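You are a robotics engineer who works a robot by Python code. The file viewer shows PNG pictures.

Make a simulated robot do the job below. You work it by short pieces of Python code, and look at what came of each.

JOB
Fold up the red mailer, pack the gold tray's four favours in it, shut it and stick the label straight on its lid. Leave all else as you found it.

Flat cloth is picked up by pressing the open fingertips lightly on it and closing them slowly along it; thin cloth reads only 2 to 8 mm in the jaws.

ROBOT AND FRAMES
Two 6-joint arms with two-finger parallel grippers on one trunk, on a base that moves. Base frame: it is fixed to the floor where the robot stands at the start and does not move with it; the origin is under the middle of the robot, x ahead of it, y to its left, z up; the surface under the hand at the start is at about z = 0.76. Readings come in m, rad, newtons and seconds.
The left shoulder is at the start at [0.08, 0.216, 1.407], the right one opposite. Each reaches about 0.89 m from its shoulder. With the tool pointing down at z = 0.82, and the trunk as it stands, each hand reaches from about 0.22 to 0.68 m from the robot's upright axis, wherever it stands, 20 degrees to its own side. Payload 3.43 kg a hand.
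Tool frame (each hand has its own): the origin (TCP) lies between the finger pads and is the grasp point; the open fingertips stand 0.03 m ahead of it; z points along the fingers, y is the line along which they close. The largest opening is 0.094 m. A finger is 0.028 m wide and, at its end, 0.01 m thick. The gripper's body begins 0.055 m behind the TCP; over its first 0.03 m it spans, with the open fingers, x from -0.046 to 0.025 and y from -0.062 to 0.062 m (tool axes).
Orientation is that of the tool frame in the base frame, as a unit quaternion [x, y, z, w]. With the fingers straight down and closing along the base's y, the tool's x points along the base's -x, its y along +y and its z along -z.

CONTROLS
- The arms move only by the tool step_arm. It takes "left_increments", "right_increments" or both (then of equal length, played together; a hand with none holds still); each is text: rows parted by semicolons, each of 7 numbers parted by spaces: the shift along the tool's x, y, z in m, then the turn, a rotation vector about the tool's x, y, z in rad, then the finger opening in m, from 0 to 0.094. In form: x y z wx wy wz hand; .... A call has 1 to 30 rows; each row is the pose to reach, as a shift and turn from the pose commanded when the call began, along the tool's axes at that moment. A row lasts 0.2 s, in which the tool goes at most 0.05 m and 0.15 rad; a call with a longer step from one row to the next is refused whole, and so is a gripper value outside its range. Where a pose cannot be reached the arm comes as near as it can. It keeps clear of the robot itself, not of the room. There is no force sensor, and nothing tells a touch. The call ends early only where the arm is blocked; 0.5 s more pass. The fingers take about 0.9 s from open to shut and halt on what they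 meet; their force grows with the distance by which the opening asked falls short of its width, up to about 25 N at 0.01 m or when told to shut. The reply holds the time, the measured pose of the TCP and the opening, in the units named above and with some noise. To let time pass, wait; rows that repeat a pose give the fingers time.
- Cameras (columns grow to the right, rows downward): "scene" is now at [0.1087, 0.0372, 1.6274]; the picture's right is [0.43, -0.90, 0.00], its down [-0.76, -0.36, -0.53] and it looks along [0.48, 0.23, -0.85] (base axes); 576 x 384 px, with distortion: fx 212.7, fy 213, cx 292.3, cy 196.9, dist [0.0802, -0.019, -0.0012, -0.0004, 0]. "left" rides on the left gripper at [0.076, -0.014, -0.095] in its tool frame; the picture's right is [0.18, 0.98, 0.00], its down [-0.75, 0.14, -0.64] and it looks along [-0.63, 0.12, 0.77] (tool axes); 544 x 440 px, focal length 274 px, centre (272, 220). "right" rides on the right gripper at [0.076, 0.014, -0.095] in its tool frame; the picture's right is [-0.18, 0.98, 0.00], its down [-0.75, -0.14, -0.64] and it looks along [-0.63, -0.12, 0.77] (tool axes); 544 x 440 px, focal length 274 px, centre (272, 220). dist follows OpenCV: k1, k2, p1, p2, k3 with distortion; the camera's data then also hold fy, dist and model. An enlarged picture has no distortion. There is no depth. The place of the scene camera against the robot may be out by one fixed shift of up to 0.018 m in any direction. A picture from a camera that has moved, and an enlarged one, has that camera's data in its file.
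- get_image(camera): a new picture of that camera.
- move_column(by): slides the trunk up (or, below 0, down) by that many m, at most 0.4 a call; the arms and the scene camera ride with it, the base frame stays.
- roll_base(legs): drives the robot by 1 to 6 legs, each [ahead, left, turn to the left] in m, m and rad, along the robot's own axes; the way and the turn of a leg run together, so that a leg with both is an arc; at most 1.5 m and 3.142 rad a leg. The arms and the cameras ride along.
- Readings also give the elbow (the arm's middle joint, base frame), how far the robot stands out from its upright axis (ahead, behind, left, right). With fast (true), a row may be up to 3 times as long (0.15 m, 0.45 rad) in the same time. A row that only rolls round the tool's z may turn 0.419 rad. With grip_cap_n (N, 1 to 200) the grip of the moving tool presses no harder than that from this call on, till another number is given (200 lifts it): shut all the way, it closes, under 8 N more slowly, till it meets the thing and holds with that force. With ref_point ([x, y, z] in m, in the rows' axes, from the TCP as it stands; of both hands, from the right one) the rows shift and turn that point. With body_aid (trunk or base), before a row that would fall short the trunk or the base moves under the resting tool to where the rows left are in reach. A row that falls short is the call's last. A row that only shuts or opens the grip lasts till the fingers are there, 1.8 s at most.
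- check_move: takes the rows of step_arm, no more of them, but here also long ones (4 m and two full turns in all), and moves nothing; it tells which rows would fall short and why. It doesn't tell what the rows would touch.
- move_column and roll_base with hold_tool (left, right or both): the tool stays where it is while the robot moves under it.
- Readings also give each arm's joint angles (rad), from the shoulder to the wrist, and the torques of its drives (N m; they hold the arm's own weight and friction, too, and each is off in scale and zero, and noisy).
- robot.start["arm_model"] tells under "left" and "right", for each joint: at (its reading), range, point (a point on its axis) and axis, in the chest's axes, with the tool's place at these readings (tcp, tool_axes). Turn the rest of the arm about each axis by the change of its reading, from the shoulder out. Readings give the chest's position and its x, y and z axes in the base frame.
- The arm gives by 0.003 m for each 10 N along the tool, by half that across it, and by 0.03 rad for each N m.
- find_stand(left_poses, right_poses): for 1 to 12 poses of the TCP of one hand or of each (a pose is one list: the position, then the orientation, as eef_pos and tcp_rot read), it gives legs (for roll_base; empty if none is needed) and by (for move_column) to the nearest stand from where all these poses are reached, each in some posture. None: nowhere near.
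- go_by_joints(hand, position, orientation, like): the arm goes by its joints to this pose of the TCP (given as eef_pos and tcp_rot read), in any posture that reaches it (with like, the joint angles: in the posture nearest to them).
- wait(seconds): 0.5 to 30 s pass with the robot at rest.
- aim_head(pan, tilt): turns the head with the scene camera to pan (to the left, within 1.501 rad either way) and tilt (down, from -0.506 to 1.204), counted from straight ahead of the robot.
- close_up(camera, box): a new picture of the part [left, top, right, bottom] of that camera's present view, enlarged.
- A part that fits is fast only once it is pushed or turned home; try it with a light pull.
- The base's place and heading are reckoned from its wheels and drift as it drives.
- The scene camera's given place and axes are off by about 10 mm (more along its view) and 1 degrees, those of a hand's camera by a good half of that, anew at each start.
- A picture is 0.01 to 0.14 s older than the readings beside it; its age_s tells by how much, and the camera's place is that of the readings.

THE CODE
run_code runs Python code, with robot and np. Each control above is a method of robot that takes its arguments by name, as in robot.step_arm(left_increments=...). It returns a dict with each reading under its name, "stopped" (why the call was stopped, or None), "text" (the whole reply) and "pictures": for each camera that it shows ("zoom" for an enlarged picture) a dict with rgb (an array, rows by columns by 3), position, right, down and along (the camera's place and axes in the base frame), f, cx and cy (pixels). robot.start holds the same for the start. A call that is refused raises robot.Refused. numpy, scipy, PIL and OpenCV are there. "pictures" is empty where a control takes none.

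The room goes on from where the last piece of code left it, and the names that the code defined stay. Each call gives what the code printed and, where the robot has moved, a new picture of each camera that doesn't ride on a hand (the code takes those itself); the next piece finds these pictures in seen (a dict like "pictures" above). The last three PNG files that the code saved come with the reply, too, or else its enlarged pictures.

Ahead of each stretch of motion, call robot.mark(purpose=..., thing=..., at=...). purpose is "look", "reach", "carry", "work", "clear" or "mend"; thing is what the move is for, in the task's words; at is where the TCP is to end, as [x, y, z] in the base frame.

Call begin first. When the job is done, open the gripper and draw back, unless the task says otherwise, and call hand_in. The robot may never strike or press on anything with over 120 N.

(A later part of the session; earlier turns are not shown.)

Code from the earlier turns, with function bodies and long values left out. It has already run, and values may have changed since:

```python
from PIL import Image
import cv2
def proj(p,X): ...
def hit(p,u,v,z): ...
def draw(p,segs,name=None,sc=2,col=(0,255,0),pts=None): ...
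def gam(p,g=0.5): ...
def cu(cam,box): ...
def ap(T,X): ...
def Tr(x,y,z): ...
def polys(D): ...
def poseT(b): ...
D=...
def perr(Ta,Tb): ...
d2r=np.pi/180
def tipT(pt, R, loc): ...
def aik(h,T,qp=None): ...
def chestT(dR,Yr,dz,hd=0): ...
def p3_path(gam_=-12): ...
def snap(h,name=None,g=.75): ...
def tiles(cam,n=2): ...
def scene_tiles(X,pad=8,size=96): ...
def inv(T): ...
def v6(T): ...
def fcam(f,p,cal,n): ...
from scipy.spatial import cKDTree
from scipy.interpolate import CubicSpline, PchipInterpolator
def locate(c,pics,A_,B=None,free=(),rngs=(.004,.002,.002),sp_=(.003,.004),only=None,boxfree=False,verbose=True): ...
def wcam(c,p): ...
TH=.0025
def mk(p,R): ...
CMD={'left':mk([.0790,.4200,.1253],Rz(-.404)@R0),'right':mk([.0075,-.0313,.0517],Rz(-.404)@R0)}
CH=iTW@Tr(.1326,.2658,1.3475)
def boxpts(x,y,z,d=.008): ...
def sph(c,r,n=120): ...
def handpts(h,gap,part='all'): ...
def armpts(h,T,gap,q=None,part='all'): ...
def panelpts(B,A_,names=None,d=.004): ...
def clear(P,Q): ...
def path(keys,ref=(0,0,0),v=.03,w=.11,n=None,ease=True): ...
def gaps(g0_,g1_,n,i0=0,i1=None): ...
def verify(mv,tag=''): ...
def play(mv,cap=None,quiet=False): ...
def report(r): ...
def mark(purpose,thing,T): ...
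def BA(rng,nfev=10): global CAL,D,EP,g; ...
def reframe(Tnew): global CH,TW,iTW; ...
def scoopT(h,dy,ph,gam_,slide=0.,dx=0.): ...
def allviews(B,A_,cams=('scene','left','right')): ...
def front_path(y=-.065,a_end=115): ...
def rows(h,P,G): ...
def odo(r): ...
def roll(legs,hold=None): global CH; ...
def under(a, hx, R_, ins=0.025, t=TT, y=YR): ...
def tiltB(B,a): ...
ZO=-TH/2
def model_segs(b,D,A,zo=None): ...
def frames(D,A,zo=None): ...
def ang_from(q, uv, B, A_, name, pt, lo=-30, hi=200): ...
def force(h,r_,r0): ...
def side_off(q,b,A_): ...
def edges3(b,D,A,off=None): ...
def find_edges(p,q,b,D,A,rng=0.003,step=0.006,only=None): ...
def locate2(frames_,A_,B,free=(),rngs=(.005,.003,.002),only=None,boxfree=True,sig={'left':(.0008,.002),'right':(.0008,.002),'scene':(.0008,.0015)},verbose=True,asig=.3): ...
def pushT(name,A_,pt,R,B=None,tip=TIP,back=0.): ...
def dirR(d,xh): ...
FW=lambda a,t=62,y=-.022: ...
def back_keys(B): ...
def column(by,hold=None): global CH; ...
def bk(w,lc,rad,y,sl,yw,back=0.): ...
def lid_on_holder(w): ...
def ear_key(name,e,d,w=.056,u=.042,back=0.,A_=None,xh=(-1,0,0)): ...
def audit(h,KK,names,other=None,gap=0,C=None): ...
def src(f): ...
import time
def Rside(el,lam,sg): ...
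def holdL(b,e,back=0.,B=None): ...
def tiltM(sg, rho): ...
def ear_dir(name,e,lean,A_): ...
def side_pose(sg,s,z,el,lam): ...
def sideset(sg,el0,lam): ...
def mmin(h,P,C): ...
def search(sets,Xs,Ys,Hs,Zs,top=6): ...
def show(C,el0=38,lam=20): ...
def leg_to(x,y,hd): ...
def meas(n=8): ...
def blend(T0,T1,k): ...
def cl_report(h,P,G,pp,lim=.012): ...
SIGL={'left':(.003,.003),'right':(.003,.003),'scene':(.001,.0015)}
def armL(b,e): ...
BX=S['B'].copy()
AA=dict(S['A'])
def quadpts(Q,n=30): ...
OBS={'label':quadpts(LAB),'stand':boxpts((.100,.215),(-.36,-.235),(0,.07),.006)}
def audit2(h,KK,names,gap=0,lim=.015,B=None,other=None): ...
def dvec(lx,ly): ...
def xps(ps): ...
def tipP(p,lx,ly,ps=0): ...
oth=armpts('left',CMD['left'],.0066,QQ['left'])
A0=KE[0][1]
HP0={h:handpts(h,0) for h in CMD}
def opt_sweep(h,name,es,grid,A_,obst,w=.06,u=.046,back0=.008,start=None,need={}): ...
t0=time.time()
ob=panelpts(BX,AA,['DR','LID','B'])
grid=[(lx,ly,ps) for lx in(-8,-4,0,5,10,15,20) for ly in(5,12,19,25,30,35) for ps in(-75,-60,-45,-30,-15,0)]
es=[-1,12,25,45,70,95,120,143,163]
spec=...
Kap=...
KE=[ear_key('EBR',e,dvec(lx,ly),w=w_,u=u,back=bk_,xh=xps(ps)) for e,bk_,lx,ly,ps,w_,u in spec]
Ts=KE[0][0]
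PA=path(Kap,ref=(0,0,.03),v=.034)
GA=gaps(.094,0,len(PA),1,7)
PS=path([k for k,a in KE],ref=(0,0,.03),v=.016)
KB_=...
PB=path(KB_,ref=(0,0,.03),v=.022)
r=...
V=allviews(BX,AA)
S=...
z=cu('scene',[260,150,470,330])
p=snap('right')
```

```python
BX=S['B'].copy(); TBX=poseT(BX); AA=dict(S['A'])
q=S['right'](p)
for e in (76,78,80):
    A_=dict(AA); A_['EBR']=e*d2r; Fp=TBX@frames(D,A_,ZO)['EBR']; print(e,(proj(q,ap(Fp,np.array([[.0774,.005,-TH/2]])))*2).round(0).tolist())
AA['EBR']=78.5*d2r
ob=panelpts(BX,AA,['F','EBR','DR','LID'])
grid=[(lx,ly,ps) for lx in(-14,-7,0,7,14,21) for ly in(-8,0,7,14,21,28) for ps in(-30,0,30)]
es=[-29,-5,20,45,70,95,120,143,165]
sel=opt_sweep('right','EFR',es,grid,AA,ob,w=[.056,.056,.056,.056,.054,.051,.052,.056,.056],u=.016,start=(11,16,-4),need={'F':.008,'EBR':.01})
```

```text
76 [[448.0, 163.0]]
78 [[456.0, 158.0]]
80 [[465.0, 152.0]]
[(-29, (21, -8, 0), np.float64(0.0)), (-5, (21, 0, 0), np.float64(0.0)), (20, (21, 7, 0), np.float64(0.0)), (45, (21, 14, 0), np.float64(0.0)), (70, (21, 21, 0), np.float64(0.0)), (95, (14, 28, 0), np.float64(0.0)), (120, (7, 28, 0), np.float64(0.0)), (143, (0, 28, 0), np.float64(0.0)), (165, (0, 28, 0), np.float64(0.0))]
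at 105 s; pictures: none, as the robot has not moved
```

```python
AA['EBR']=79*d2r
def front_ear_plan(h,name,sg,e0):
    spec=[(e0,.008,21,-7,.056),(-5,0,21,0,.056),(20,0,20,7,.056),(45,0,18,14,.056),(70,0,14,19,.054),(95,0,8,22,.051),(120,0,2,22,.052),(143,0,-3,20,.055),(165,0,-6,17,.056)]
    KE=[ear_key(name,e,dvec(lx,-sg*ly),w=w_,u=.017,back=bk_) for e,bk_,lx,ly,w_ in spec]
    KB_=[KE[-1]]+[ear_key(name,e,dvec(lx,-sg*ly),w=w_,u=u,back=bk_) for e,bk_,lx,ly,w_,u in [(135,0,-1,22,.053,.02),(105,0,5,25,.05,.024),(74,.003,11,29,.052,.032)]]
    return KE,KB_
KE,KB_=front_ear_plan('right','EFR',-1,AA['EFR']/d2r)
Ts=KE[0][0]
Kap=[CMD['right'],tipP([-.02,-.175,.078],14,10),tipP([-.105,-.18,.09],18,-1),Tr(-.002,0,0)@Ts@Tr(0,0,-.055),Ts]
PA=path(Kap,ref=(0,0,.03),v=.034)
A0=KE[0][1]
audit2('right',[(T,A0) for T in PA],['F','B','EFR','EBR','DR','LID'],other=oth,lim=.02); print()
audit2('right',KE+KB_[1:],['F','B','EFR','EBR','DR','LID'],other=oth,lim=.02)
PS=path([k for k,a in KE],ref=(0,0,.03),v=.018); PB=path([k for k,a in KB_],ref=(0,0,.03),v=.022)
verify({'right':(PA+PS+PB,[0]*len(PA+PS+PB))})
```

```text
0 m0.47 [ 0.027 -0.16   0.065] body {} fing {'EBR': 0.01} z0.060 arms 0.215
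1 m0.47 [ 0.006 -0.169  0.072] body {} fing {} z0.067 arms 0.222
2 m0.47 [-0.018 -0.175  0.078] body {} fing {} z0.073 arms 0.224
3 m0.50 [-0.045 -0.177  0.083] body {} fing {} z0.078 arms 0.222
4 m0.49 [-0.075 -0.179  0.088] body {} fing {} z0.083 arms 0.221
5 m0.42 [-0.102 -0.18   0.09 ] body {} fing {'EFR': 0.015} z0.086 arms 0.224
6 m0.39 [-0.129 -0.172  0.083] body {} fing {'EFR': 0.016} z0.077 arms 0.222
7 m0.43 [-0.15  -0.158  0.064] body {} fing {} z0.058 arms 0.207
8 m0.49 [-0.152 -0.156  0.045] body {} fing {} z0.039 arms 0.203
9 m0.57 [-0.145 -0.157  0.024] body {} fing {} z0.018 arms 0.201
10 m0.64 [-0.132 -0.162  0.003] body {} fing {'EFR': 0.009} z-0.003 arms 0.201

0 m0.64 [-0.132 -0.162  0.003] body {} fing {'EFR': 0.009} z-0.003 arms 0.201
1 m0.69 [-0.103 -0.178  0.008] body {} fing {'EFR': 0.001} z0.002 arms 0.221
2 m0.74 [-0.079 -0.184  0.01 ] body {'EFR': 0.025} fing {'EFR': 0.001} z0.004 arms 0.236
3 m0.73 [-0.058 -0.173  0.013] body {} fing {'EFR': 0.001} z0.006 arms 0.233
4 m0.63 [-0.044 -0.153  0.015] body {} fing {'EFR': 0.001} z0.009 arms 0.219
5 m0.53 [-0.026 -0.131  0.018] body {} fing {'EBR': 0.019, 'EFR': 0.001} z0.013 arms 0.200
6 m0.47 [-0.025 -0.109  0.017] body {} fing {'EFR': 0.001} z0.013 arms 0.177
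7 m0.42 [-0.035 -0.089  0.015] body {'EBR': 0.024} fing {'EFR': 0.002} z0.011 arms 0.153
8 m0.39 [-0.053 -0.075  0.013] body {'F': 0.025, 'EFR': 0.024} fing {'F': 0.016, 'EFR': 0.002} z0.009 arms 0.134
9 m0.43 [-0.031 -0.096  0.019] body {} fing {'EFR': 0.002} z0.015 arms 0.164
10 m0.47 [-0.025 -0.122  0.025] body {} fing {'EBR': 0.019, 'EFR': 0.001} z0.019 arms 0.195
11 m0.47 [-0.046 -0.151  0.03 ] body {} fing {'EFR': 0.004} z0.023 arms 0.226
 right rows 33 step [0.0325 0.0855] margin 0.39 j4 row25 dq 0.19 zmin -0.0029
 arm-arm 0.134 row 25
at 105 s; pictures: none, as the robot has not moved
```

```python
def front_ear_plan(h,name,sg,e0,emax=166):
    spec=[(e0,.008,21,-7,.056,.028),(-5,0,21,0,.056,.025),(20,0,20,7,.056,.023),(45,0,18,14,.056,.02),(70,0,14,19,.054,.018),(95,0,8,22,.051,.017),(120,0,2,22,.052,.016),(143,0,-3,20,.055,.016),(emax,0,-6,17,.056,.016)]
    KE=[ear_key(name,e,dvec(lx,-sg*ly),w=w_,u=u,back=bk_) for e,bk_,lx,ly,w_,u in spec]
    KB_=[KE[-1]]+[ear_key(name,e,dvec(lx,-sg*ly),w=w_,u=u,back=bk_) for e,bk_,lx,ly,w_,u in [(135,0,-1,22,.053,.02),(105,0,5,25,.05,.024),(72,.003,11,29,.052,.032)]]
    return KE,KB_
KE,KB_=front_ear_plan('right','EFR',-1,AA['EFR']/d2r)
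Ts=KE[0][0]
Kap=[CMD['right'],tipP([-.02,-.175,.078],14,10),tipP([-.105,-.18,.09],18,-1),Tr(-.002,0,0)@Ts@Tr(0,0,-.048),Ts]
PA=path(Kap,ref=(0,0,.03),v=.034)
PS=path([k for k,a in KE],ref=(0,0,.03),v=.018); PB=path([k for k,a in KB_],ref=(0,0,.03),v=.022)
verify({'right':(PA+PS+PB,[0]*len(PA+PS+PB))})
mark('reach','front-right ear of the mailer',Ts)
r=play({'right':(PA,[0]*len(PA))})
if not r['stopped']:
    mark('work','front-right ear of the mailer, folded in',KE[-1][0])
    r=play({'right':(PS+PB,[0]*len(PS+PB))})
AA['EFR']=79*d2r
V=allviews(BX,AA)
S=locate2(V,AA,BX,free=('B','LID','F','DR'),rngs=(.006,.003,.002),only=[n for n in polys(D) if n not in('EBL','EBR','EFR')],sig=SIGL)
for h in CMD: print(h,perr(CMD[h],S[h+'_tool']))
z=cu('scene',[260,150,470,330]); draw(S['scene'](z),model_segs(S['B'],D,S['A']),'a.png')
p=snap('right'); draw(S['right'](gam(p,.7)),model_segs(S['B'],D,S['A']),'b.png')
```

```text
right rows 33 step [0.0325 0.0853] margin 0.39 j4 row25 dq 0.18 zmin 0.0078
 arm-arm 0.133 row 25
t 108.3 trunk [-0.745, 0.095]
  left cmd [-0.0212  0.1197  0.0206] err mm [-1.1 -1.1 11.4] rot [ 0.001  0.013 -0.008] gap 0.0066 tq [-1.83, 5.18, 0.3, 1.21, 0.92, 0.95, 0.12]
  right cmd [-0.1915 -0.1668  0.042 ] err mm [ 1.  -1.8 -2.6] rot [ 0.002 -0.002  0.001] gap 0.0003 tq [-0.14, -1.1, -0.04, 10.76, -0.21, 0.24, 0.07]
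t 113.2 trunk [-0.745, 0.095]
  left cmd [-0.0212  0.1197  0.0206] err mm [-1.  -1.2 11.4] rot [ 0.001  0.013 -0.008] gap 0.0066 tq [-1.82, 4.96, 0.04, 1.83, 0.75, 0.98, 0.17]
  right cmd [-0.1004 -0.174   0.0557] err mm [ 2.3 -1.9  1.1] rot [-0.002 -0.003 -0.005] gap 0.0003 tq [-0.5, 5.78, 0.33, 9.63, 0.64, -0.07, 0.02]
n [576, 56, 110] med 0.25 B [-0.0489 -0.0068  0.      0.0139] B 86.1(0.2) LID -7.5(0.3) F 81.8(0.2) DR 0.8(0.2) noise 0.0035
left [-0.0033 -0.0005  0.0117 -0.0027  0.0146 -0.0105]
right [-0.0003 -0.0013  0.0013 -0.0042 -0.0077 -0.0034]
at 113 s; pictures: scene, a.png, b.png
```

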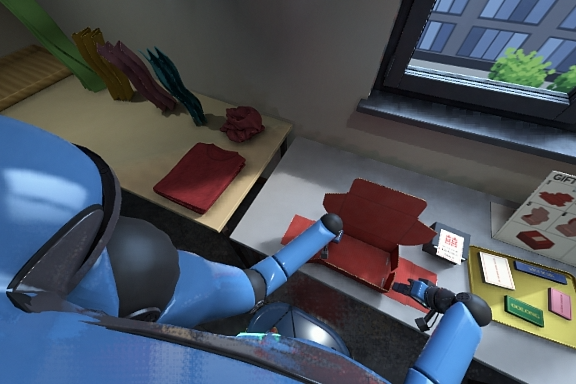

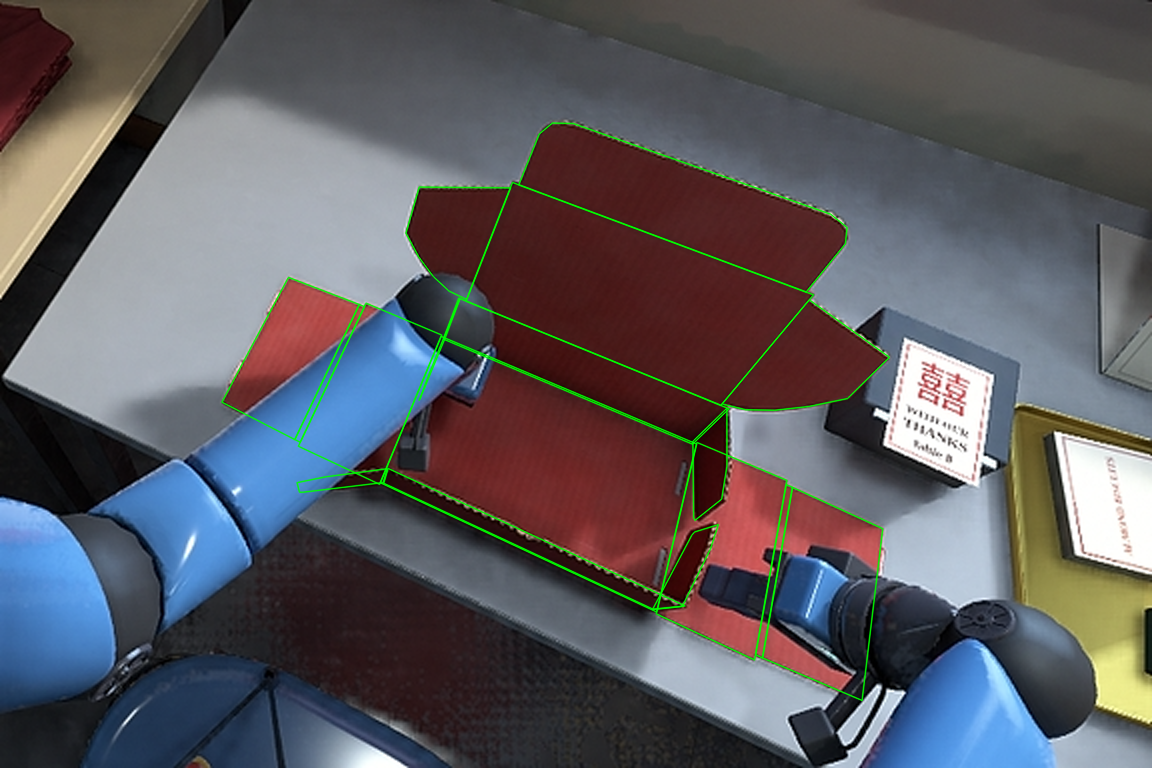

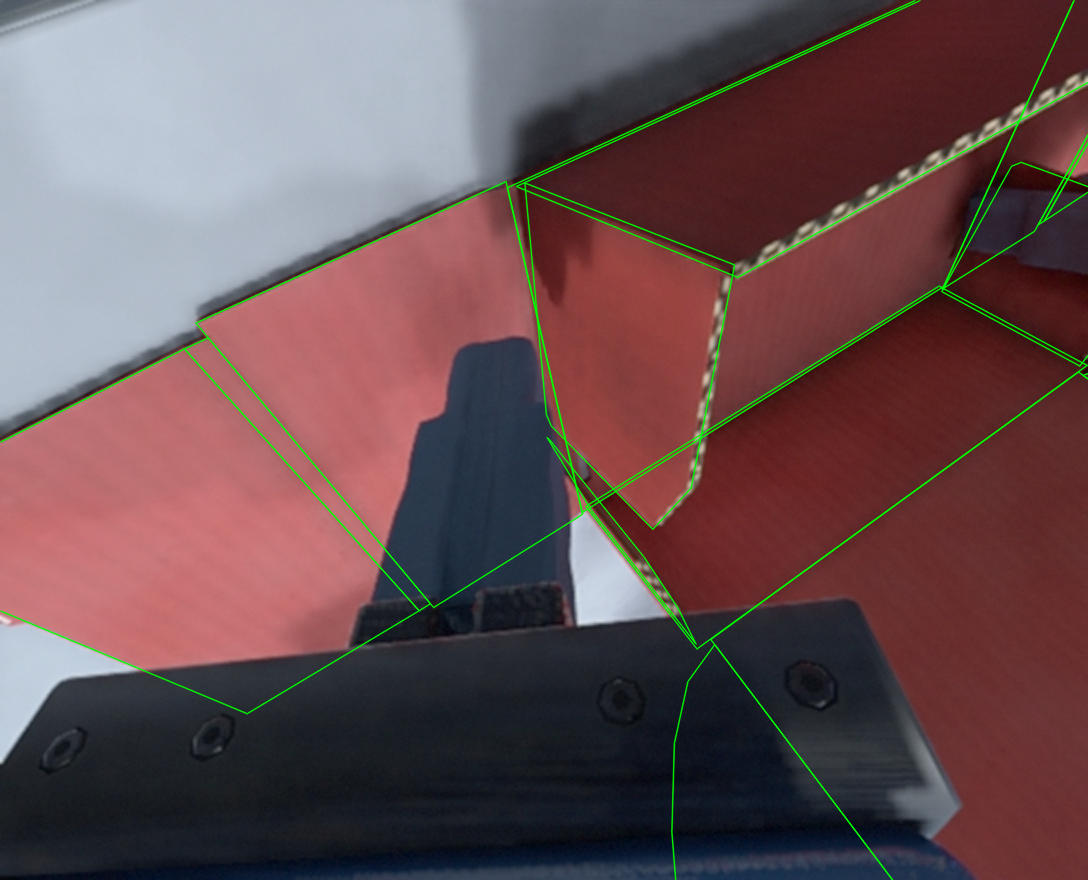

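```python
BX=S['B'].copy(); TBX=poseT(BX); AA=dict(S['A'])
from scipy.optimize import minimize
LL=np.array([D['ho'],D['ws'],D['hi']+.002])
def chain(th,rho=0.):
    p0=np.array([-2*D['b']*(1-np.cos(rho)),2*D['b']*np.sin(rho)-TH/2]); a=rho+np.cumsum(th); d=np.stack([np.cos(a),np.sin(a)],1)
    return np.vstack([p0,p0+np.cumsum(d*LL[:,None],0)]),d
def hand2d(s,z,el,g,lam=15):
    c=np.cos(lam*d2r); t=np.array([-np.cos(el*d2r),-np.sin(el*d2r)]); n=np.array([-np.sin(el*d2r),np.cos(el*d2r)]); o=np.array([s,z]); out=[]
    for sg in(1,-1):
        for Q in([(0,0),(.007,0),(.010,-.003),(.0105,-.02*c),(0,-.02*c)],[(0,-.018*c),(.016,-.018*c),(.019,-.083*c),(0,-.083*c)],[(-.002,-.036*c),(.002,-.034*c),(.002,-.083*c),(-.002,-.083*c)]):
            out.append(np.array([o+n*sg*(g/2+y)+t*x for y,x in Q]))
    pl=-(.085*c-.01*np.sin(lam*d2r)); out.append(np.array([o+n*y+t*x for y,x in[(-.047,pl),(.047,pl),(.047,pl-.07),(-.047,pl-.07)]]))
    return out
def sim2d(keys,ks=(.2,.2,.2),mu=.3,yl=20,hard=.6,stop=91,nsub=6,lam=15):
    K=np.array(keys,float); tt=np.linspace(0,len(K)-1,(len(K)-1)*nsub+1); KK=PchipInterpolator(np.arange(len(K)),K)(tt)
    th=np.zeros(3); th0=np.zeros(3); ks=np.array(ks); out=[]; Hp=None; kc=8000.
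    for kk in KK:
        rho=kk[0]*d2r; H=hand2d(*kk[1:],lam=lam); Vv=np.vstack(H); idx=np.concatenate([[i]*len(Q) for i,Q in enumerate(H)])
        Ns=[];Os=[]
        for Q in H:
            E=np.roll(Q,-1,0)-Q; N=np.stack([E[:,1],-E[:,0]],1)/np.linalg.norm(E,axis=1)[:,None]; N*=np.sign(((Q-Q.mean(0))*N).sum(1))[:,None]
            if len(Q)==4: N=np.vstack([N,N[:1]]); Q=np.vstack([Q,Q[:1]])
            Ns.append(N); Os.append((N*Q).sum(1))
        Ns=np.array(Ns); Os=np.array(Os)
        def geo(x):
            P,d=chain(x,rho); r_=Vv[:,None]-P[None,:3]; u=(r_*d).sum(2); nn=r_[...,0]*d[:,1]-r_[...,1]*d[:,0]
            pen1=np.where((u>0)&(u<LL)&(nn>-.004),np.maximum(0,TH/2-nn),0)
            sd=(np.einsum('pk,qek->pqe',P[1:],Ns)-Os); pen2=np.maximum(0,TH/2-sd.max(2))
            return P,d,u,pen1,pen2,sd.argmax(2)
        def loc(P,H_):
            return P
        if Hp is None: prev=None
        for it in range(2):
            def en(x):
                P,d,u,p1,p2,am=geo(x); e=.5*(ks*(x-th0)**2).sum()+.96*(LL*(P[1:,1]+P[:-1,1])/2).sum()+.5*kc*((p1**2).sum()+(p2**2).sum())
                e+=.5*20*max(0,x[0]-stop*d2r)**2+.5*kc*(np.minimum(0,P[1:,1]+TH/2+.002)**2).sum()+.5*20*max(0,x[1]+x[2]+x[0]-272*d2r)**2
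                if prev is not None:
                    e+=mu*(prev['N1']*np.sqrt((u-prev['u'])**2+1e-8)).sum()
                    for (i,j,tg,p_old,N) in prev['c2']: e+=mu*N*np.sqrt((((P[1+i]-H[j][0])-p_old)@tg)**2+1e-8)
                return e*100
            th=minimize(en,th,method='Nelder-Mead',options=dict(xatol=2e-4,fatol=1e-5,maxfev=250,initial_simplex=th+np.vstack([np.zeros(3),np.eye(3)*.01]))).x
            th0=np.maximum(th0,hard*(th-yl*d2r))
        P,d,u,p1,p2,am=geo(th)
        prev=dict(N1=np.minimum(kc*p1,10),u=u,c2=[(i,j,np.array([-Ns[j,am[i,j],1],Ns[j,am[i,j],0]]),P[1+i]-H[j][0],min(kc*p2[i,j],10)) for i,j in zip(*np.nonzero(p2))]); Hp=H
        out.append((kk,th.copy(),P,H,kc*p1,kc*p2,u,idx))
    return out
def show2d(outs,name,every=6,sc=1000):
    n=len(outs[0][::every]); cols=5; W_,H_=300,230; im=np.full(((n+cols-1)//cols*H_,cols*W_,3),255,np.uint8)
    for i in range(n):
        f=lambda P:np.round((np.array(P)*[1,-1]*sc+[95+i%cols*W_,205+i//cols*H_])*16).astype(np.int32)
        cv2.polylines(im,[f([(-.09,-.0025),(.2,-.0025)])],False,(150,150,150),1,cv2.LINE_AA,4)
        kk=outs[0][i*every][0]; p0=chain(np.zeros(3),kk[0]*d2r)[0][0]
        cv2.polylines(im,[f([p0+[-.003,0],p0+[-.003,.081]])],False,(250,150,0),1,cv2.LINE_AA,4)
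        for Q in outs[0][i*every][3]: cv2.polylines(im,[f(Q)],True,(0,0,200),1,cv2.LINE_AA,4)
        for o,c in zip(outs,[(220,0,0),(0,160,0),(160,0,160),(0,0,0),(0,160,160)]): cv2.polylines(im,[f(o[i*every][2])],False,c,1,cv2.LINE_AA,4)
    Image.fromarray(im).save(name)
def lamkey(phi,a,r_,t1=90):
    P,d=chain(np.array([t1,phi/2,phi/2])*d2r); nr=np.stack([d[:,1],-d[:,0]],1)
    PA=P[1]-d[0]*a+nr[0]*TH/2; PB=P[2]+d[2]*r_+nr[2]*TH/2; v=PB-PA; m=(PA+PB)/2
    return (0,m[0],m[1],np.degrees(np.arctan2(-v[0],v[1])),np.linalg.norm(v))
for k in [(55,.012,.03),(70,.025,.036),(90,.035,.04),(115,.042,.044),(140,.046,.046),(160,.05,.05),(172,.06,.06)]: print(k,np.round(lamkey(*k),4))
keys=[(12,.128,.018,32,0),(6,.124,.03,32,0),(0,.112,.048,32,0),(0,.092,.072,32,0),(0,.066,.089,32,.006),(0,.04,.095,32,.022),(0,.014,.094,32,.04)]+[lamkey(*k) for k in [(58,.02,.034),(72,.028,.038),(90,.035,.04),(115,.042,.044),(140,.046,.046),(160,.05,.05),(172,.06,.06)]]
t0=time.time(); outs=[sim2d(keys),sim2d(keys,ks=(.2,.1,.1)),sim2d(keys,ks=(.2,.4,.4),mu=.5)]; print(time.time()-t0)
for i in range(0,len(outs[0]),6): print(i//6,[((o[i][1]/d2r).round(0).tolist(),round(o[i][4].sum()+o[i][5].sum(),1)) for o in outs])
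show2d(outs,'a.png')
```

```text
(55, 0.012, 0.03) [ 0.     -0.0126  0.0868 38.1716  0.0449]
(70, 0.025, 0.036) [ 0.     -0.0177  0.0778 41.3053  0.0574]
(90, 0.035, 0.04) [ 0.     -0.0214  0.0663 48.3445  0.0606]
(115, 0.042, 0.044) [ 0.     -0.022   0.053  59.2887  0.054 ]
(140, 0.046, 0.046) [ 0.     -0.0173  0.042  70.      0.0395]
(160, 0.05, 0.05) [ 0.     -0.0113  0.0334 80.      0.0255]
(172, 0.06, 0.06) [ 0.     -0.007   0.0218 86.      0.0166]
9.004248142242432
0 [([-4.0, -1.0, -1.0], np.float64(0.0)), ([-4.0, -2.0, -2.0], np.float64(0.0)), ([-4.0, -1.0, -0.0], np.float64(0.0))]
1 [([7.0, 4.0, 4.0], np.float64(0.2)), ([4.0, 7.0, 6.0], np.float64(0.2)), ([8.0, 3.0, 3.0], np.float64(0.2))]
2 [([-1.0, 0.0, 0.0], np.float64(0.0)), ([-1.0, 1.0, 1.0], np.float64(0.0)), ([-1.0, 0.0, 0.0], np.float64(0.0))]
3 [([-1.0, 0.0, 0.0], np.float64(0.0)), ([-1.0, 1.0, 1.0], np.float64(0.0)), ([-1.0, 0.0, 0.0], np.float64(0.0))]
4 [([-1.0, 0.0, 0.0], np.float64(0.0)), ([-1.0, 1.0, 1.0], np.float64(0.0)), ([-1.0, 0.0, 0.0], np.float64(0.0))]
5 [([-1.0, 0.0, 0.0], np.float64(0.0)), ([-1.0, 1.0, 1.0], np.float64(0.0)), ([-1.0, 0.0, 0.0], np.float64(0.0))]
6 [([-1.0, 0.0, 0.0], np.float64(0.0)), ([-1.0, 1.0, 1.0], np.float64(0.0)), ([-1.0, 0.0, 0.0], np.float64(0.0))]
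7 [([-1.0, 0.0, 0.0], np.float64(0.0)), ([-1.0, 1.0, 1.0], np.float64(0.0)), ([-1.0, 0.0, 0.0], np.float64(0.0))]
8 [([-1.0, 0.0, 0.0], np.float64(0.0)), ([-1.0, 1.0, 1.0], np.float64(0.0)), ([-1.0, 0.0, 0.0], np.float64(0.0))]
9 [([-1.0, 0.0, 0.0], np.float64(0.0)), ([-1.0, 1.0, 1.0], np.float64(0.0)), ([-1.0, 0.0, 0.0], np.float64(0.0))]
10 [([-1.0, 0.0, 0.0], np.float64(0.0)), ([-1.0, 1.0, 1.0], np.float64(0.0)), ([-1.0, 0.0, 0.0], np.float64(0.0))]
11 [([-1.0, 0.0, 0.0], np.float64(0.0)), ([-1.0, 1.0, 1.0], np.float64(0.0)), ([-1.0, 0.0, 0.0], np.float64(0.0))]
12 [([-1.0, 0.0, 0.0], np.float64(0.0)), ([-1.0, 1.0, 1.0], np.float64(0.0)), ([-1.0, 0.0, 0.0], np.float64(0.0))]
13 [([-1.0, 0.0, 0.0], np.float64(0.0)), ([-1.0, 1.0, 1.0], np.float64(0.0)), ([-1.0, 0.0, 0.0], np.float64(0.0))]
at 113 s; pictures: a.png
```

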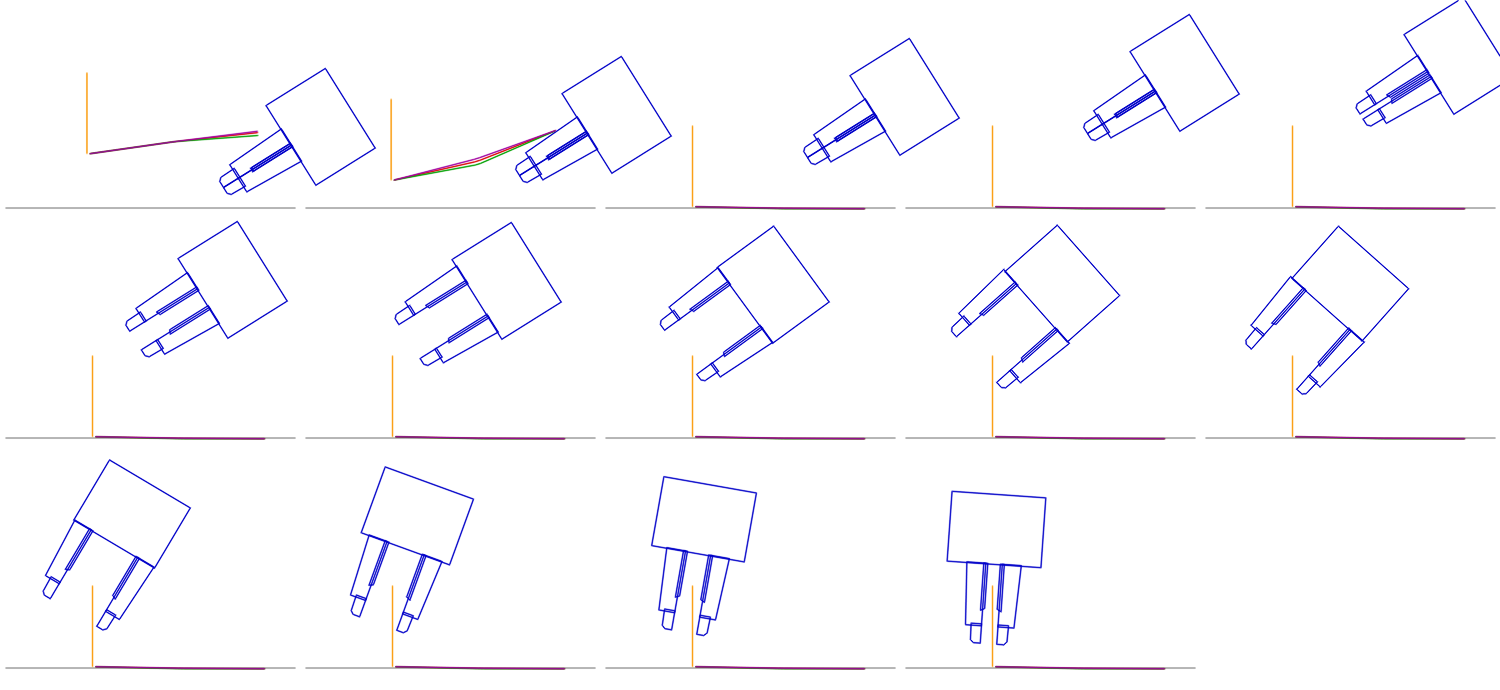

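```python
NS=20
def runs(keys,cases=((dict()),dict(ks=(.2,.1,.1)),dict(ks=(.2,.4,.4),mu=.5)),name='a.png'):
    outs=[sim2d(keys,nsub=NS,**c) for c in cases]
    for i in range(0,len(outs[0]),NS): print(i//NS,'  '.join('%s %.1fN'%((o[i][1]/d2r).round(0).astype(int).tolist(),max(o[j][4].sum()+o[j][5].sum() for j in range(max(0,i-NS+1),i+1))) for o in outs))
    show2d(outs,name,every=NS); return outs
t0=time.time(); outs=runs(keys); print(time.time()-t0)
```

```text
0 [-4, -1, -1] 0.0N  [-4, -2, -2] 0.0N  [-4, -1, 0] 0.0N
1 [7, 4, 4] 0.2N  [5, 7, 6] 0.2N  [9, 3, 3] 0.2N
2 [25, 10, 9] 0.6N  [18, 17, 16] 0.5N  [28, 5, 5] 0.7N
3 [38, 10, 9] 0.9N  [30, 22, 18] 0.8N  [40, 6, 6] 0.8N
4 [53, 12, 11] 1.2N  [42, 30, 22] 1.0N  [56, 6, 5] 1.1N
5 [69, 12, 10] 1.3N  [31, 51, 43] 1.2N  [72, 6, 5] 1.3N
6 [83, 14, 12] 1.3N  [23, 64, 58] 1.3N  [87, 7, 6] 1.3N
7 [91, 32, 22] 2.2N  [18, 74, 70] 1.0N  [92, 31, 21] 4.4N
8 [91, 39, 30] 2.2N  [14, 76, 74] 0.9N  [92, 39, 29] 4.5N
9 [91, 49, 39] 2.4N  [11, 77, 77] 0.9N  [92, 49, 38] 5.0N
10 [90, 62, 53] 4.4N  [10, 79, 79] 1.0N  [91, 62, 51] 5.3N
11 [89, 73, 66] 7.1N  [10, 80, 80] 1.0N  [90, 74, 65] 8.1N
12 [89, 83, 76] 9.1N  [10, 81, 81] 1.0N  [89, 84, 75] 11.9N
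13 [89, 88, 83] 10.0N  [8, 84, 85] 1.1N  [89, 89, 82] 13.0N
24.514870405197144
at 113 s; pictures: a.png
```

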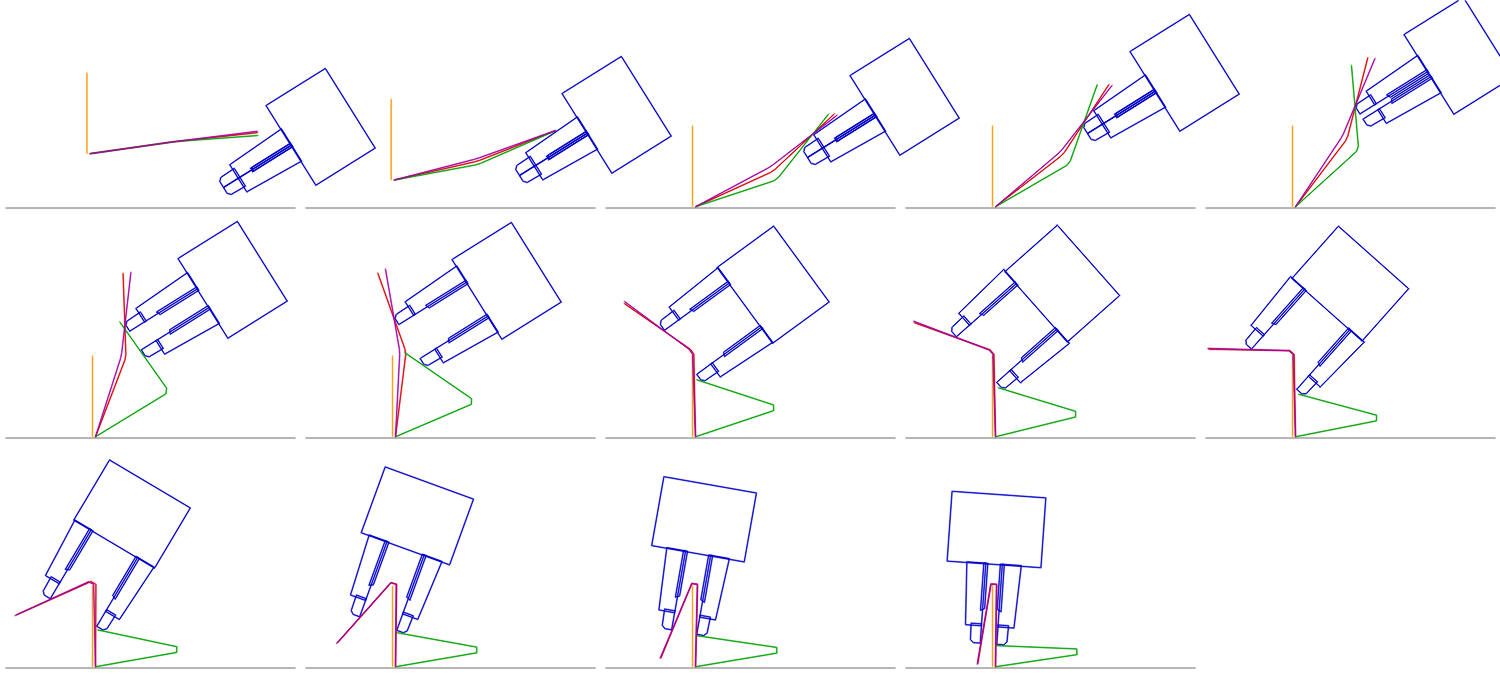

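```python
keys=[(12,.128,.018,30,0),(6,.12,.028,30,0),(0,.102,.04,30,0),(0,.078,.048,30,0),(0,.056,.053,30,0),(0,.035,.062,30,.006),(0,.016,.071,31,.02),(0,.0,.078,33,.036)]+[lamkey(*k) for k in [(60,.023,.028),(74,.03,.036),(90,.036,.04),(115,.042,.044),(140,.046,.046),(160,.05,.05),(172,.06,.06)]]
t0=time.time(); outs=runs(keys,cases=(dict(),dict(ks=(.2,.1,.1)),dict(ks=(.2,.4,.4),mu=.5),dict(ks=(.25,.05,.05),mu=.4))); print(time.time()-t0)
print([aik('right',inv(CH)@side_pose(-1,k[1],k[2],k[3],15))[1].min().round(2) for k in keys])
```

```text
0 [-4, -1, -1] 0.0N  [-4, -2, -2] 0.0N  [-4, -1, 0] 0.0N  [-3, -4, -4] 0.0N
1 [6, 4, 4] 0.2N  [4, 7, 6] 0.2N  [8, 3, 2] 0.3N  [2, 9, 8] 0.1N
2 [25, 9, 8] 0.8N  [19, 18, 15] 0.8N  [28, 4, 4] 0.8N  [12, 31, 22] 0.6N
3 [37, 8, 6] 1.0N  [37, 10, 6] 1.2N  [39, 4, 3] 1.0N  [7, 54, 45] 0.7N
4 [51, 3, 2] 2.0N  [51, 3, 2] 1.7N  [51, 3, 2] 4.5N  [3, 65, 56] 0.7N
5 [69, 0, 0] 2.0N  [69, -1, -1] 2.0N  [69, 0, 0] 2.1N  [2, 69, 63] 0.6N
6 [86, 3, 0] 2.1N  [86, 5, 0] 2.1N  [86, 1, 0] 2.1N  [2, 72, 67] 0.5N
7 [92, 24, 13] 5.1N  [91, 28, 14] 3.0N  [93, 19, 12] 7.5N  [-1, 68, 66] 1.3N
8 [91, 33, 22] 4.9N  [90, 36, 23] 2.5N  [92, 32, 20] 8.0N  [1, 72, 69] 0.4N
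9 [91, 40, 31] 2.6N  [90, 42, 32] 2.3N  [92, 40, 29] 5.3N  [-1, 72, 71] 0.4N
10 [91, 49, 39] 2.4N  [90, 49, 40] 2.9N  [92, 49, 38] 5.0N  [-2, 59, 87] 2.9N
11 [90, 62, 53] 4.4N  [89, 62, 53] 4.2N  [91, 62, 51] 5.3N  [-2, 56, 93] 4.3N
12 [89, 73, 66] 7.0N  [89, 74, 66] 5.7N  [90, 74, 64] 8.0N  [-2, 59, 92] 3.6N
13 [89, 83, 76] 9.1N  [89, 83, 76] 7.0N  [89, 84, 75] 11.8N  [-1, 68, 82] 2.8N
14 [89, 88, 83] 9.9N  [89, 88, 83] 7.9N  [89, 89, 82] 12.9N  [-2, 51, 104] 6.1N
29.43637442588806
[np.float64(0.38), np.float64(0.33), np.float64(0.3), np.float64(0.3), np.float64(0.32), np.float64(0.33), np.float64(0.35), np.float64(0.38), np.float64(0.4), np.float64(0.46), np.float64(0.51), np.float64(0.59), np.float64(0.64), np.float64(0.67), np.float64(0.7)]
at 113 s; pictures: a.png
```

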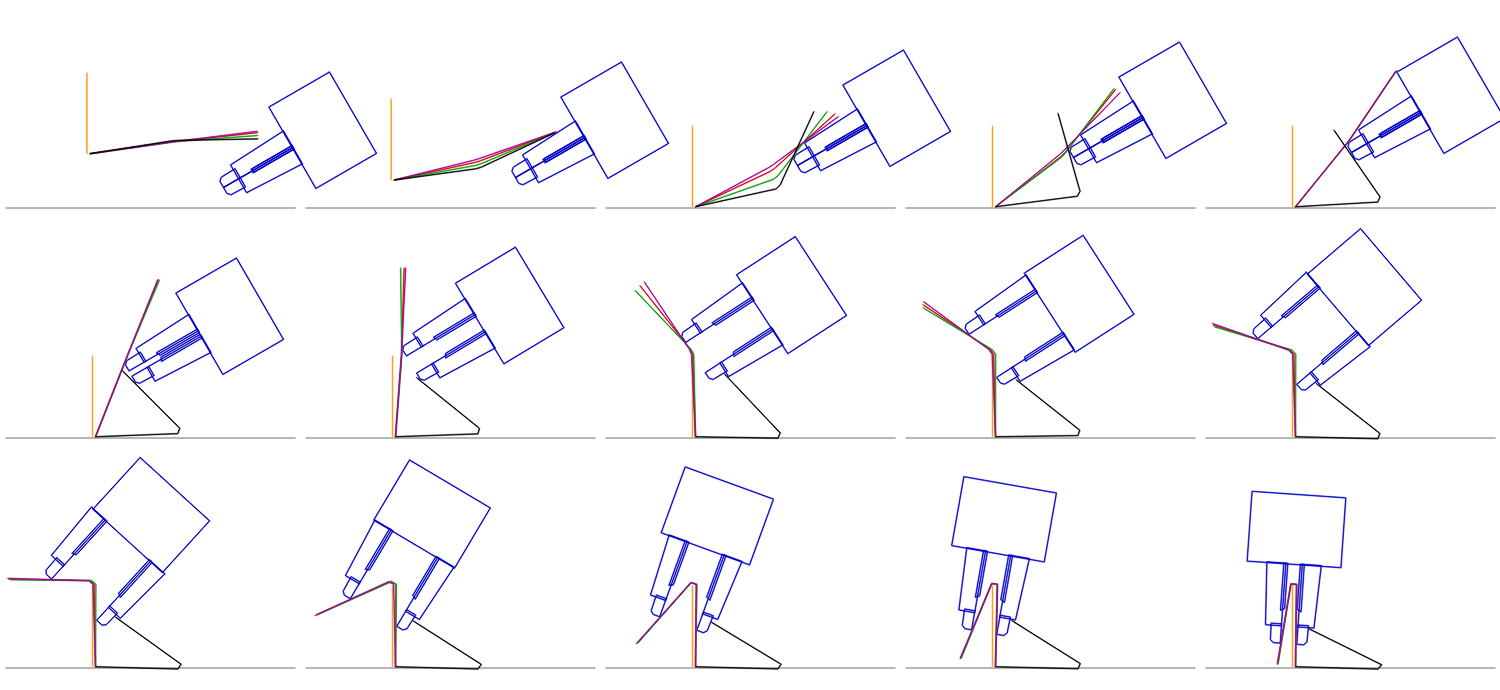

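```python
q=S['scene'](z)
print([hit(q,u/2,v/2,.012).round(3) for u,v in [(1015,405),(1010,520),(1020,660),(1040,692),(1150,728)]])
OBS['tray']=boxpts((-.035,.26),(-.75,-.405),(-.002,.03),.008)
CMD['right']=Tr(0,-.0015,.0012)@CMD['right']
LAM=15
def side_pose(sg,s,z,el,lam=LAM,X0=0.): return TBX@tipT([X0,sg*(D['b']+s),z],Rside(el,lam,sg),[.014,0,.03])
SK=[(11,.128,.016,28,0),(5.5,.12,.027,28,0),(0,.102,.04,29,0),(0,.079,.05,29,0),(0,.058,.058,29,0),(0,.038,.066,30,.012),(0,.019,.074,31,.028),(0,.003,.081,33,.043)]+[lamkey(*k,t1=89) for k in [(60,.023,.031),(75,.03,.037),(92,.036,.04),(115,.042,.044),(140,.046,.046),(160,.05,.05),(172,.06,.06)]]
outs=runs(SK,cases=(dict(),dict(ks=(.2,.1,.1)),dict(ks=(.2,.4,.4),mu=.5),dict(yl=8,hard=.55,mu=.25)))
HL0=CMD['left'].copy(); PRESS=np.array([.0012,0,-.0112])
HLm=Tr(*(-PRESS))@HL0
def tiltL(rho,k): return Tr(*(PRESS*k))@TBX@tiltM(1,rho)@inv(TBX)@HLm
Kout=[CMD['right'],side_pose(-1,.075,.05,50,X0=-.04),side_pose(-1,.15,.056,35,X0=-.01),side_pose(-1,.19,.045,29)]
PR=path(Kout,ref=(0,0,.03),v=.03)
PT=path([HL0,tiltL(2,.6),tiltL(6,.4),tiltL(11,.35)],ref=(0,0,.03),v=.004,w=.035)
print(len(PR),len(PT))
audit2('right',[(T,AA) for T in PR+[side_pose(-1,.16,.022,28),side_pose(-1,.128,.016,28)]],['F','EFR','EBR','DR','OR','IR'],lim=.025)
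```

```text
[array([ 0.201, -0.393,  0.012]), array([ 0.083, -0.396,  0.012]), array([-0.035, -0.41 ,  0.012]), array([-0.054, -0.426,  0.012]), array([-0.043, -0.505,  0.012])]
0 [-4, -1, -1] 0.0N  [-4, -2, -2] 0.0N  [-4, -1, 0] 0.0N  [-4, -1, -1] 0.0N
1 [6, 4, 4] 0.2N  [4, 7, 6] 0.2N  [8, 3, 3] 0.3N  [6, 4, 4] 0.2N
2 [25, 9, 8] 0.8N  [20, 17, 15] 0.8N  [28, 4, 4] 0.8N  [27, 6, 6] 0.6N
3 [38, 8, 6] 1.0N  [37, 9, 6] 1.2N  [39, 4, 3] 1.0N  [38, 6, 5] 0.8N
4 [52, 2, 0] 1.4N  [52, 4, -1] 1.4N  [52, 1, 0] 1.4N  [52, 2, 0] 1.2N
5 [69, 3, 0] 1.8N  [69, 5, 0] 1.8N  [69, 1, 0] 1.9N  [69, 2, 0] 1.6N
6 [85, 6, 3] 2.0N  [84, 11, 6] 2.0N  [85, 3, 1] 2.0N  [85, 5, 3] 1.9N
7 [91, 16, 12] 2.0N  [89, 21, 15] 1.6N  [92, 14, 11] 3.7N  [91, 17, 11] 1.6N
8 [91, 32, 21] 3.0N  [89, 35, 24] 2.1N  [92, 30, 20] 5.7N  [91, 30, 24] 2.1N
9 [91, 40, 30] 2.4N  [89, 42, 33] 2.4N  [92, 40, 29] 4.9N  [91, 39, 32] 1.8N
10 [91, 49, 40] 2.5N  [89, 51, 41] 3.0N  [92, 49, 38] 5.2N  [89, 49, 42] 2.5N
11 [89, 62, 53] 4.3N  [88, 62, 53] 4.2N  [91, 62, 51] 5.5N  [89, 60, 54] 4.2N
12 [88, 73, 66] 7.0N  [88, 74, 66] 5.8N  [89, 74, 65] 7.9N  [88, 72, 67] 6.6N
13 [88, 83, 76] 9.0N  [88, 83, 76] 7.0N  [88, 84, 75] 11.8N  [88, 82, 77] 8.5N
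14 [88, 88, 83] 9.9N  [88, 88, 83] 7.9N  [88, 89, 82] 12.9N  [88, 87, 84] 9.3N
9 8
0 m0.44 [-0.043 -0.168  0.039] body {} fing {'EFR': 0.024} z0.031 
1 m0.40 [-0.035 -0.184  0.047] body {} fing {} z0.039 
2 m0.36 [-0.027 -0.204  0.053] body {} fing {} z0.043 
3 m0.31 [-0.018 -0.224  0.055] body {} fing {} z0.045 
4 m0.28 [-0.009 -0.246  0.057] body {} fing {} z0.047 
5 m0.25 [-0.001 -0.267  0.058] body {} fing {} z0.048 
6 m0.25 [ 0.006 -0.288  0.058] body {} fing {} z0.047 
7 m0.30 [ 0.01  -0.306  0.053] body {'tray': 0.027} fing {} z0.042 
8 m-0.11 [ 0.014 -0.321  0.047] body {'tray': 0.017} fing {} z0.036 
9 m-0.16 [ 0.014 -0.291  0.024] body {'tray': 0.003} fing {'IR': 0.014} z0.013 
10 m-0.05 [ 0.014 -0.259  0.018] body {'tray': 0.011} fing {'IR': 0.009} z0.007
at 113 s; pictures: a.png
```

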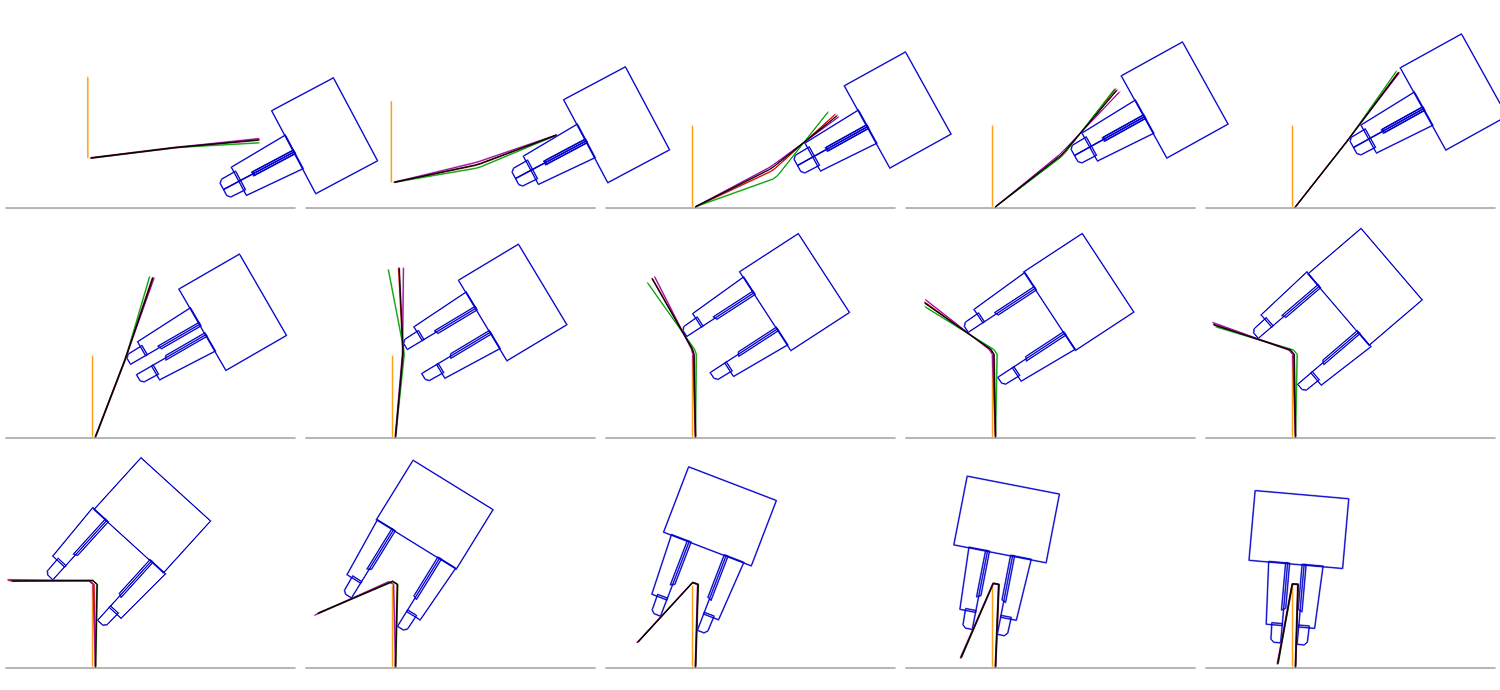

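```python
OBS['tray']=np.vstack([boxpts((-.058,.26),(-.75,-.40),(-.002,.018),.008),boxpts((-.005,.26),(-.75,-.43),(0,.035),.008)])
LX=[(27,-.02),(26,-.017),(22,-.01),(17,-.004)]+[(15,0)]*11
def SKpose(sg,i): k=SK[i]; return side_pose(sg,k[1],k[2],k[3],*LX[i])
Kout=[CMD['right'],side_pose(-1,.075,.05,50,17,-.04),side_pose(-1,.15,.056,36,24,-.03),side_pose(-1,.188,.046,29,28,-.025)]
PR=path(Kout,ref=(0,0,.03),v=.03)
audit2('right',[(T,AA) for T in PR[-3:]+[side_pose(-1,.16,.024,28,28,-.022)]+[SKpose(-1,i) for i in range(15)]],['F','EFR','EBR','DR','LID'],lim=.02,gap=[0]*4+[k[4] for k in SK],other=oth)
mv={'right':(PR+[PR[-1]]*4,[0]*(len(PR)+4)),'left':([HL0]*5+PT,[0]*(5+len(PT)))}
verify(mv)
```

```text
0 m0.28 [-0.017 -0.288  0.059] body {} fing {} z0.047 arms 0.346
1 m0.29 [-0.014 -0.306  0.055] body {} fing {} z0.043 arms 0.364
2 m0.31 [-0.013 -0.321  0.049] body {} fing {} z0.037 arms 0.384
3 m0.38 [-0.01  -0.293  0.027] body {'tray': 0.016} fing {} z0.015 arms 0.364
4 m0.41 [-0.008 -0.261  0.019] body {} fing {} z0.007 arms 0.333
5 m0.38 [-0.004 -0.253  0.03 ] body {} fing {} z0.018 arms 0.324
6 m0.35 [ 0.003 -0.234  0.043] body {} fing {} z0.031 arms 0.304
7 m0.32 [ 0.009 -0.21   0.052] body {} fing {} z0.041 arms 0.281
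8 m0.32 [ 0.014 -0.189  0.06 ] body {} fing {} z0.049 arms 0.260
9 m0.33 [ 0.014 -0.169  0.068] body {} fing {} z0.052 arms 0.237
10 m0.35 [ 0.014 -0.15   0.076] body {} fing {'EBR': 0.016, 'EFR': 0.02} z0.053 arms 0.213
11 m0.37 [ 0.014 -0.134  0.083] body {} fing {'EBR': 0.005, 'EFR': 0.014} z0.055 arms 0.193
12 m0.41 [ 0.014 -0.118  0.083] body {} fing {'EBR': 0.0, 'EFR': 0.011} z0.050 arms 0.175
13 m0.46 [ 0.014 -0.113  0.077] body {} fing {'EBR': 0.0, 'EFR': 0.01} z0.044 arms 0.164
14 m0.51 [ 0.014 -0.11   0.068] body {} fing {'EBR': 0.001, 'EFR': 0.009} z0.038 arms 0.157
15 m0.58 [ 0.014 -0.109  0.056] body {} fing {'EBR': 0.001, 'EFR': 0.008} z0.034 arms 0.154
16 m0.63 [ 0.014 -0.112  0.046] body {} fing {'EBR': 0.001, 'EFR': 0.006} z0.032 arms 0.163
17 m0.66 [ 0.014 -0.118  0.037] body {} fing {'EBR': 0.001, 'EFR': 0.005} z0.029 arms 0.168
18 m0.69 [ 0.014 -0.121  0.026] body {'EFR': 0.021} fing {'EBR': 0.001, 'EFR': 0.003} z0.020 arms 0.162
 right rows 13 step [0.0241 0.0806] margin 0.28 j4 row6 dq 0.18 zmin 0.0309
 left rows 13 step [0.0027 0.029 ] margin 0.78 j4 row5 dq 0.05 zmin -0.0119
 arm-arm 0.240 row 0
at 113 s; pictures: none, as the robot has not moved
```

```python
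PT=path([HL0,tiltL(2,.6),tiltL(6,.4),tiltL(11,.35)],ref=(0,0,.03),n=6)
mv={'right':(PR+[PR[-1]]*3,[0]*(len(PR)+3)),'left':([HL0]*6+PT,[0]*(6+len(PT)))}
mark('reach','right side wall of the mailer (box tipped to lift it)',PR[-1])
r=play(mv)
A_=dict(AA); A_['OR']=-4*d2r; A_['SR']=-1*d2r; A_['IR']=-1*d2r; A_['OL']=11*d2r
TT=TBX@tiltM(1,11)
z=cu('scene',[260,150,470,330]); draw(S['scene'](z),model_segs(TT,D,A_),'a.png')
p=snap('right'); draw(wcam('right',gam(p,.7)),model_segs(TT,D,A_),'b.png')
p2=snap('left'); draw(wcam('left',gam(p2,.7)),model_segs(TT,D,A_),'c.png')
```

```text
t 116.4 trunk [-0.745, 0.095]
  left cmd [-0.0221  0.1263  0.0276] err mm [ 0.4 -2.1  5.4] rot [ 0.031  0.024 -0.001] gap 0.0067 tq [0.61, 4.31, 0.13, 3.09, 0.24, 0.33, 0.03]
  right cmd [-0.0708 -0.3517  0.062 ] err mm [-1.8 -0.6 -1.7] rot [-0.006  0.003 -0.002] gap 0.0003 tq [-0.28, 12.52, 0.51, 6.96, 1.11, -0.49, 0.06]
at 116 s; pictures: scene, a.png, b.png, c.png
```

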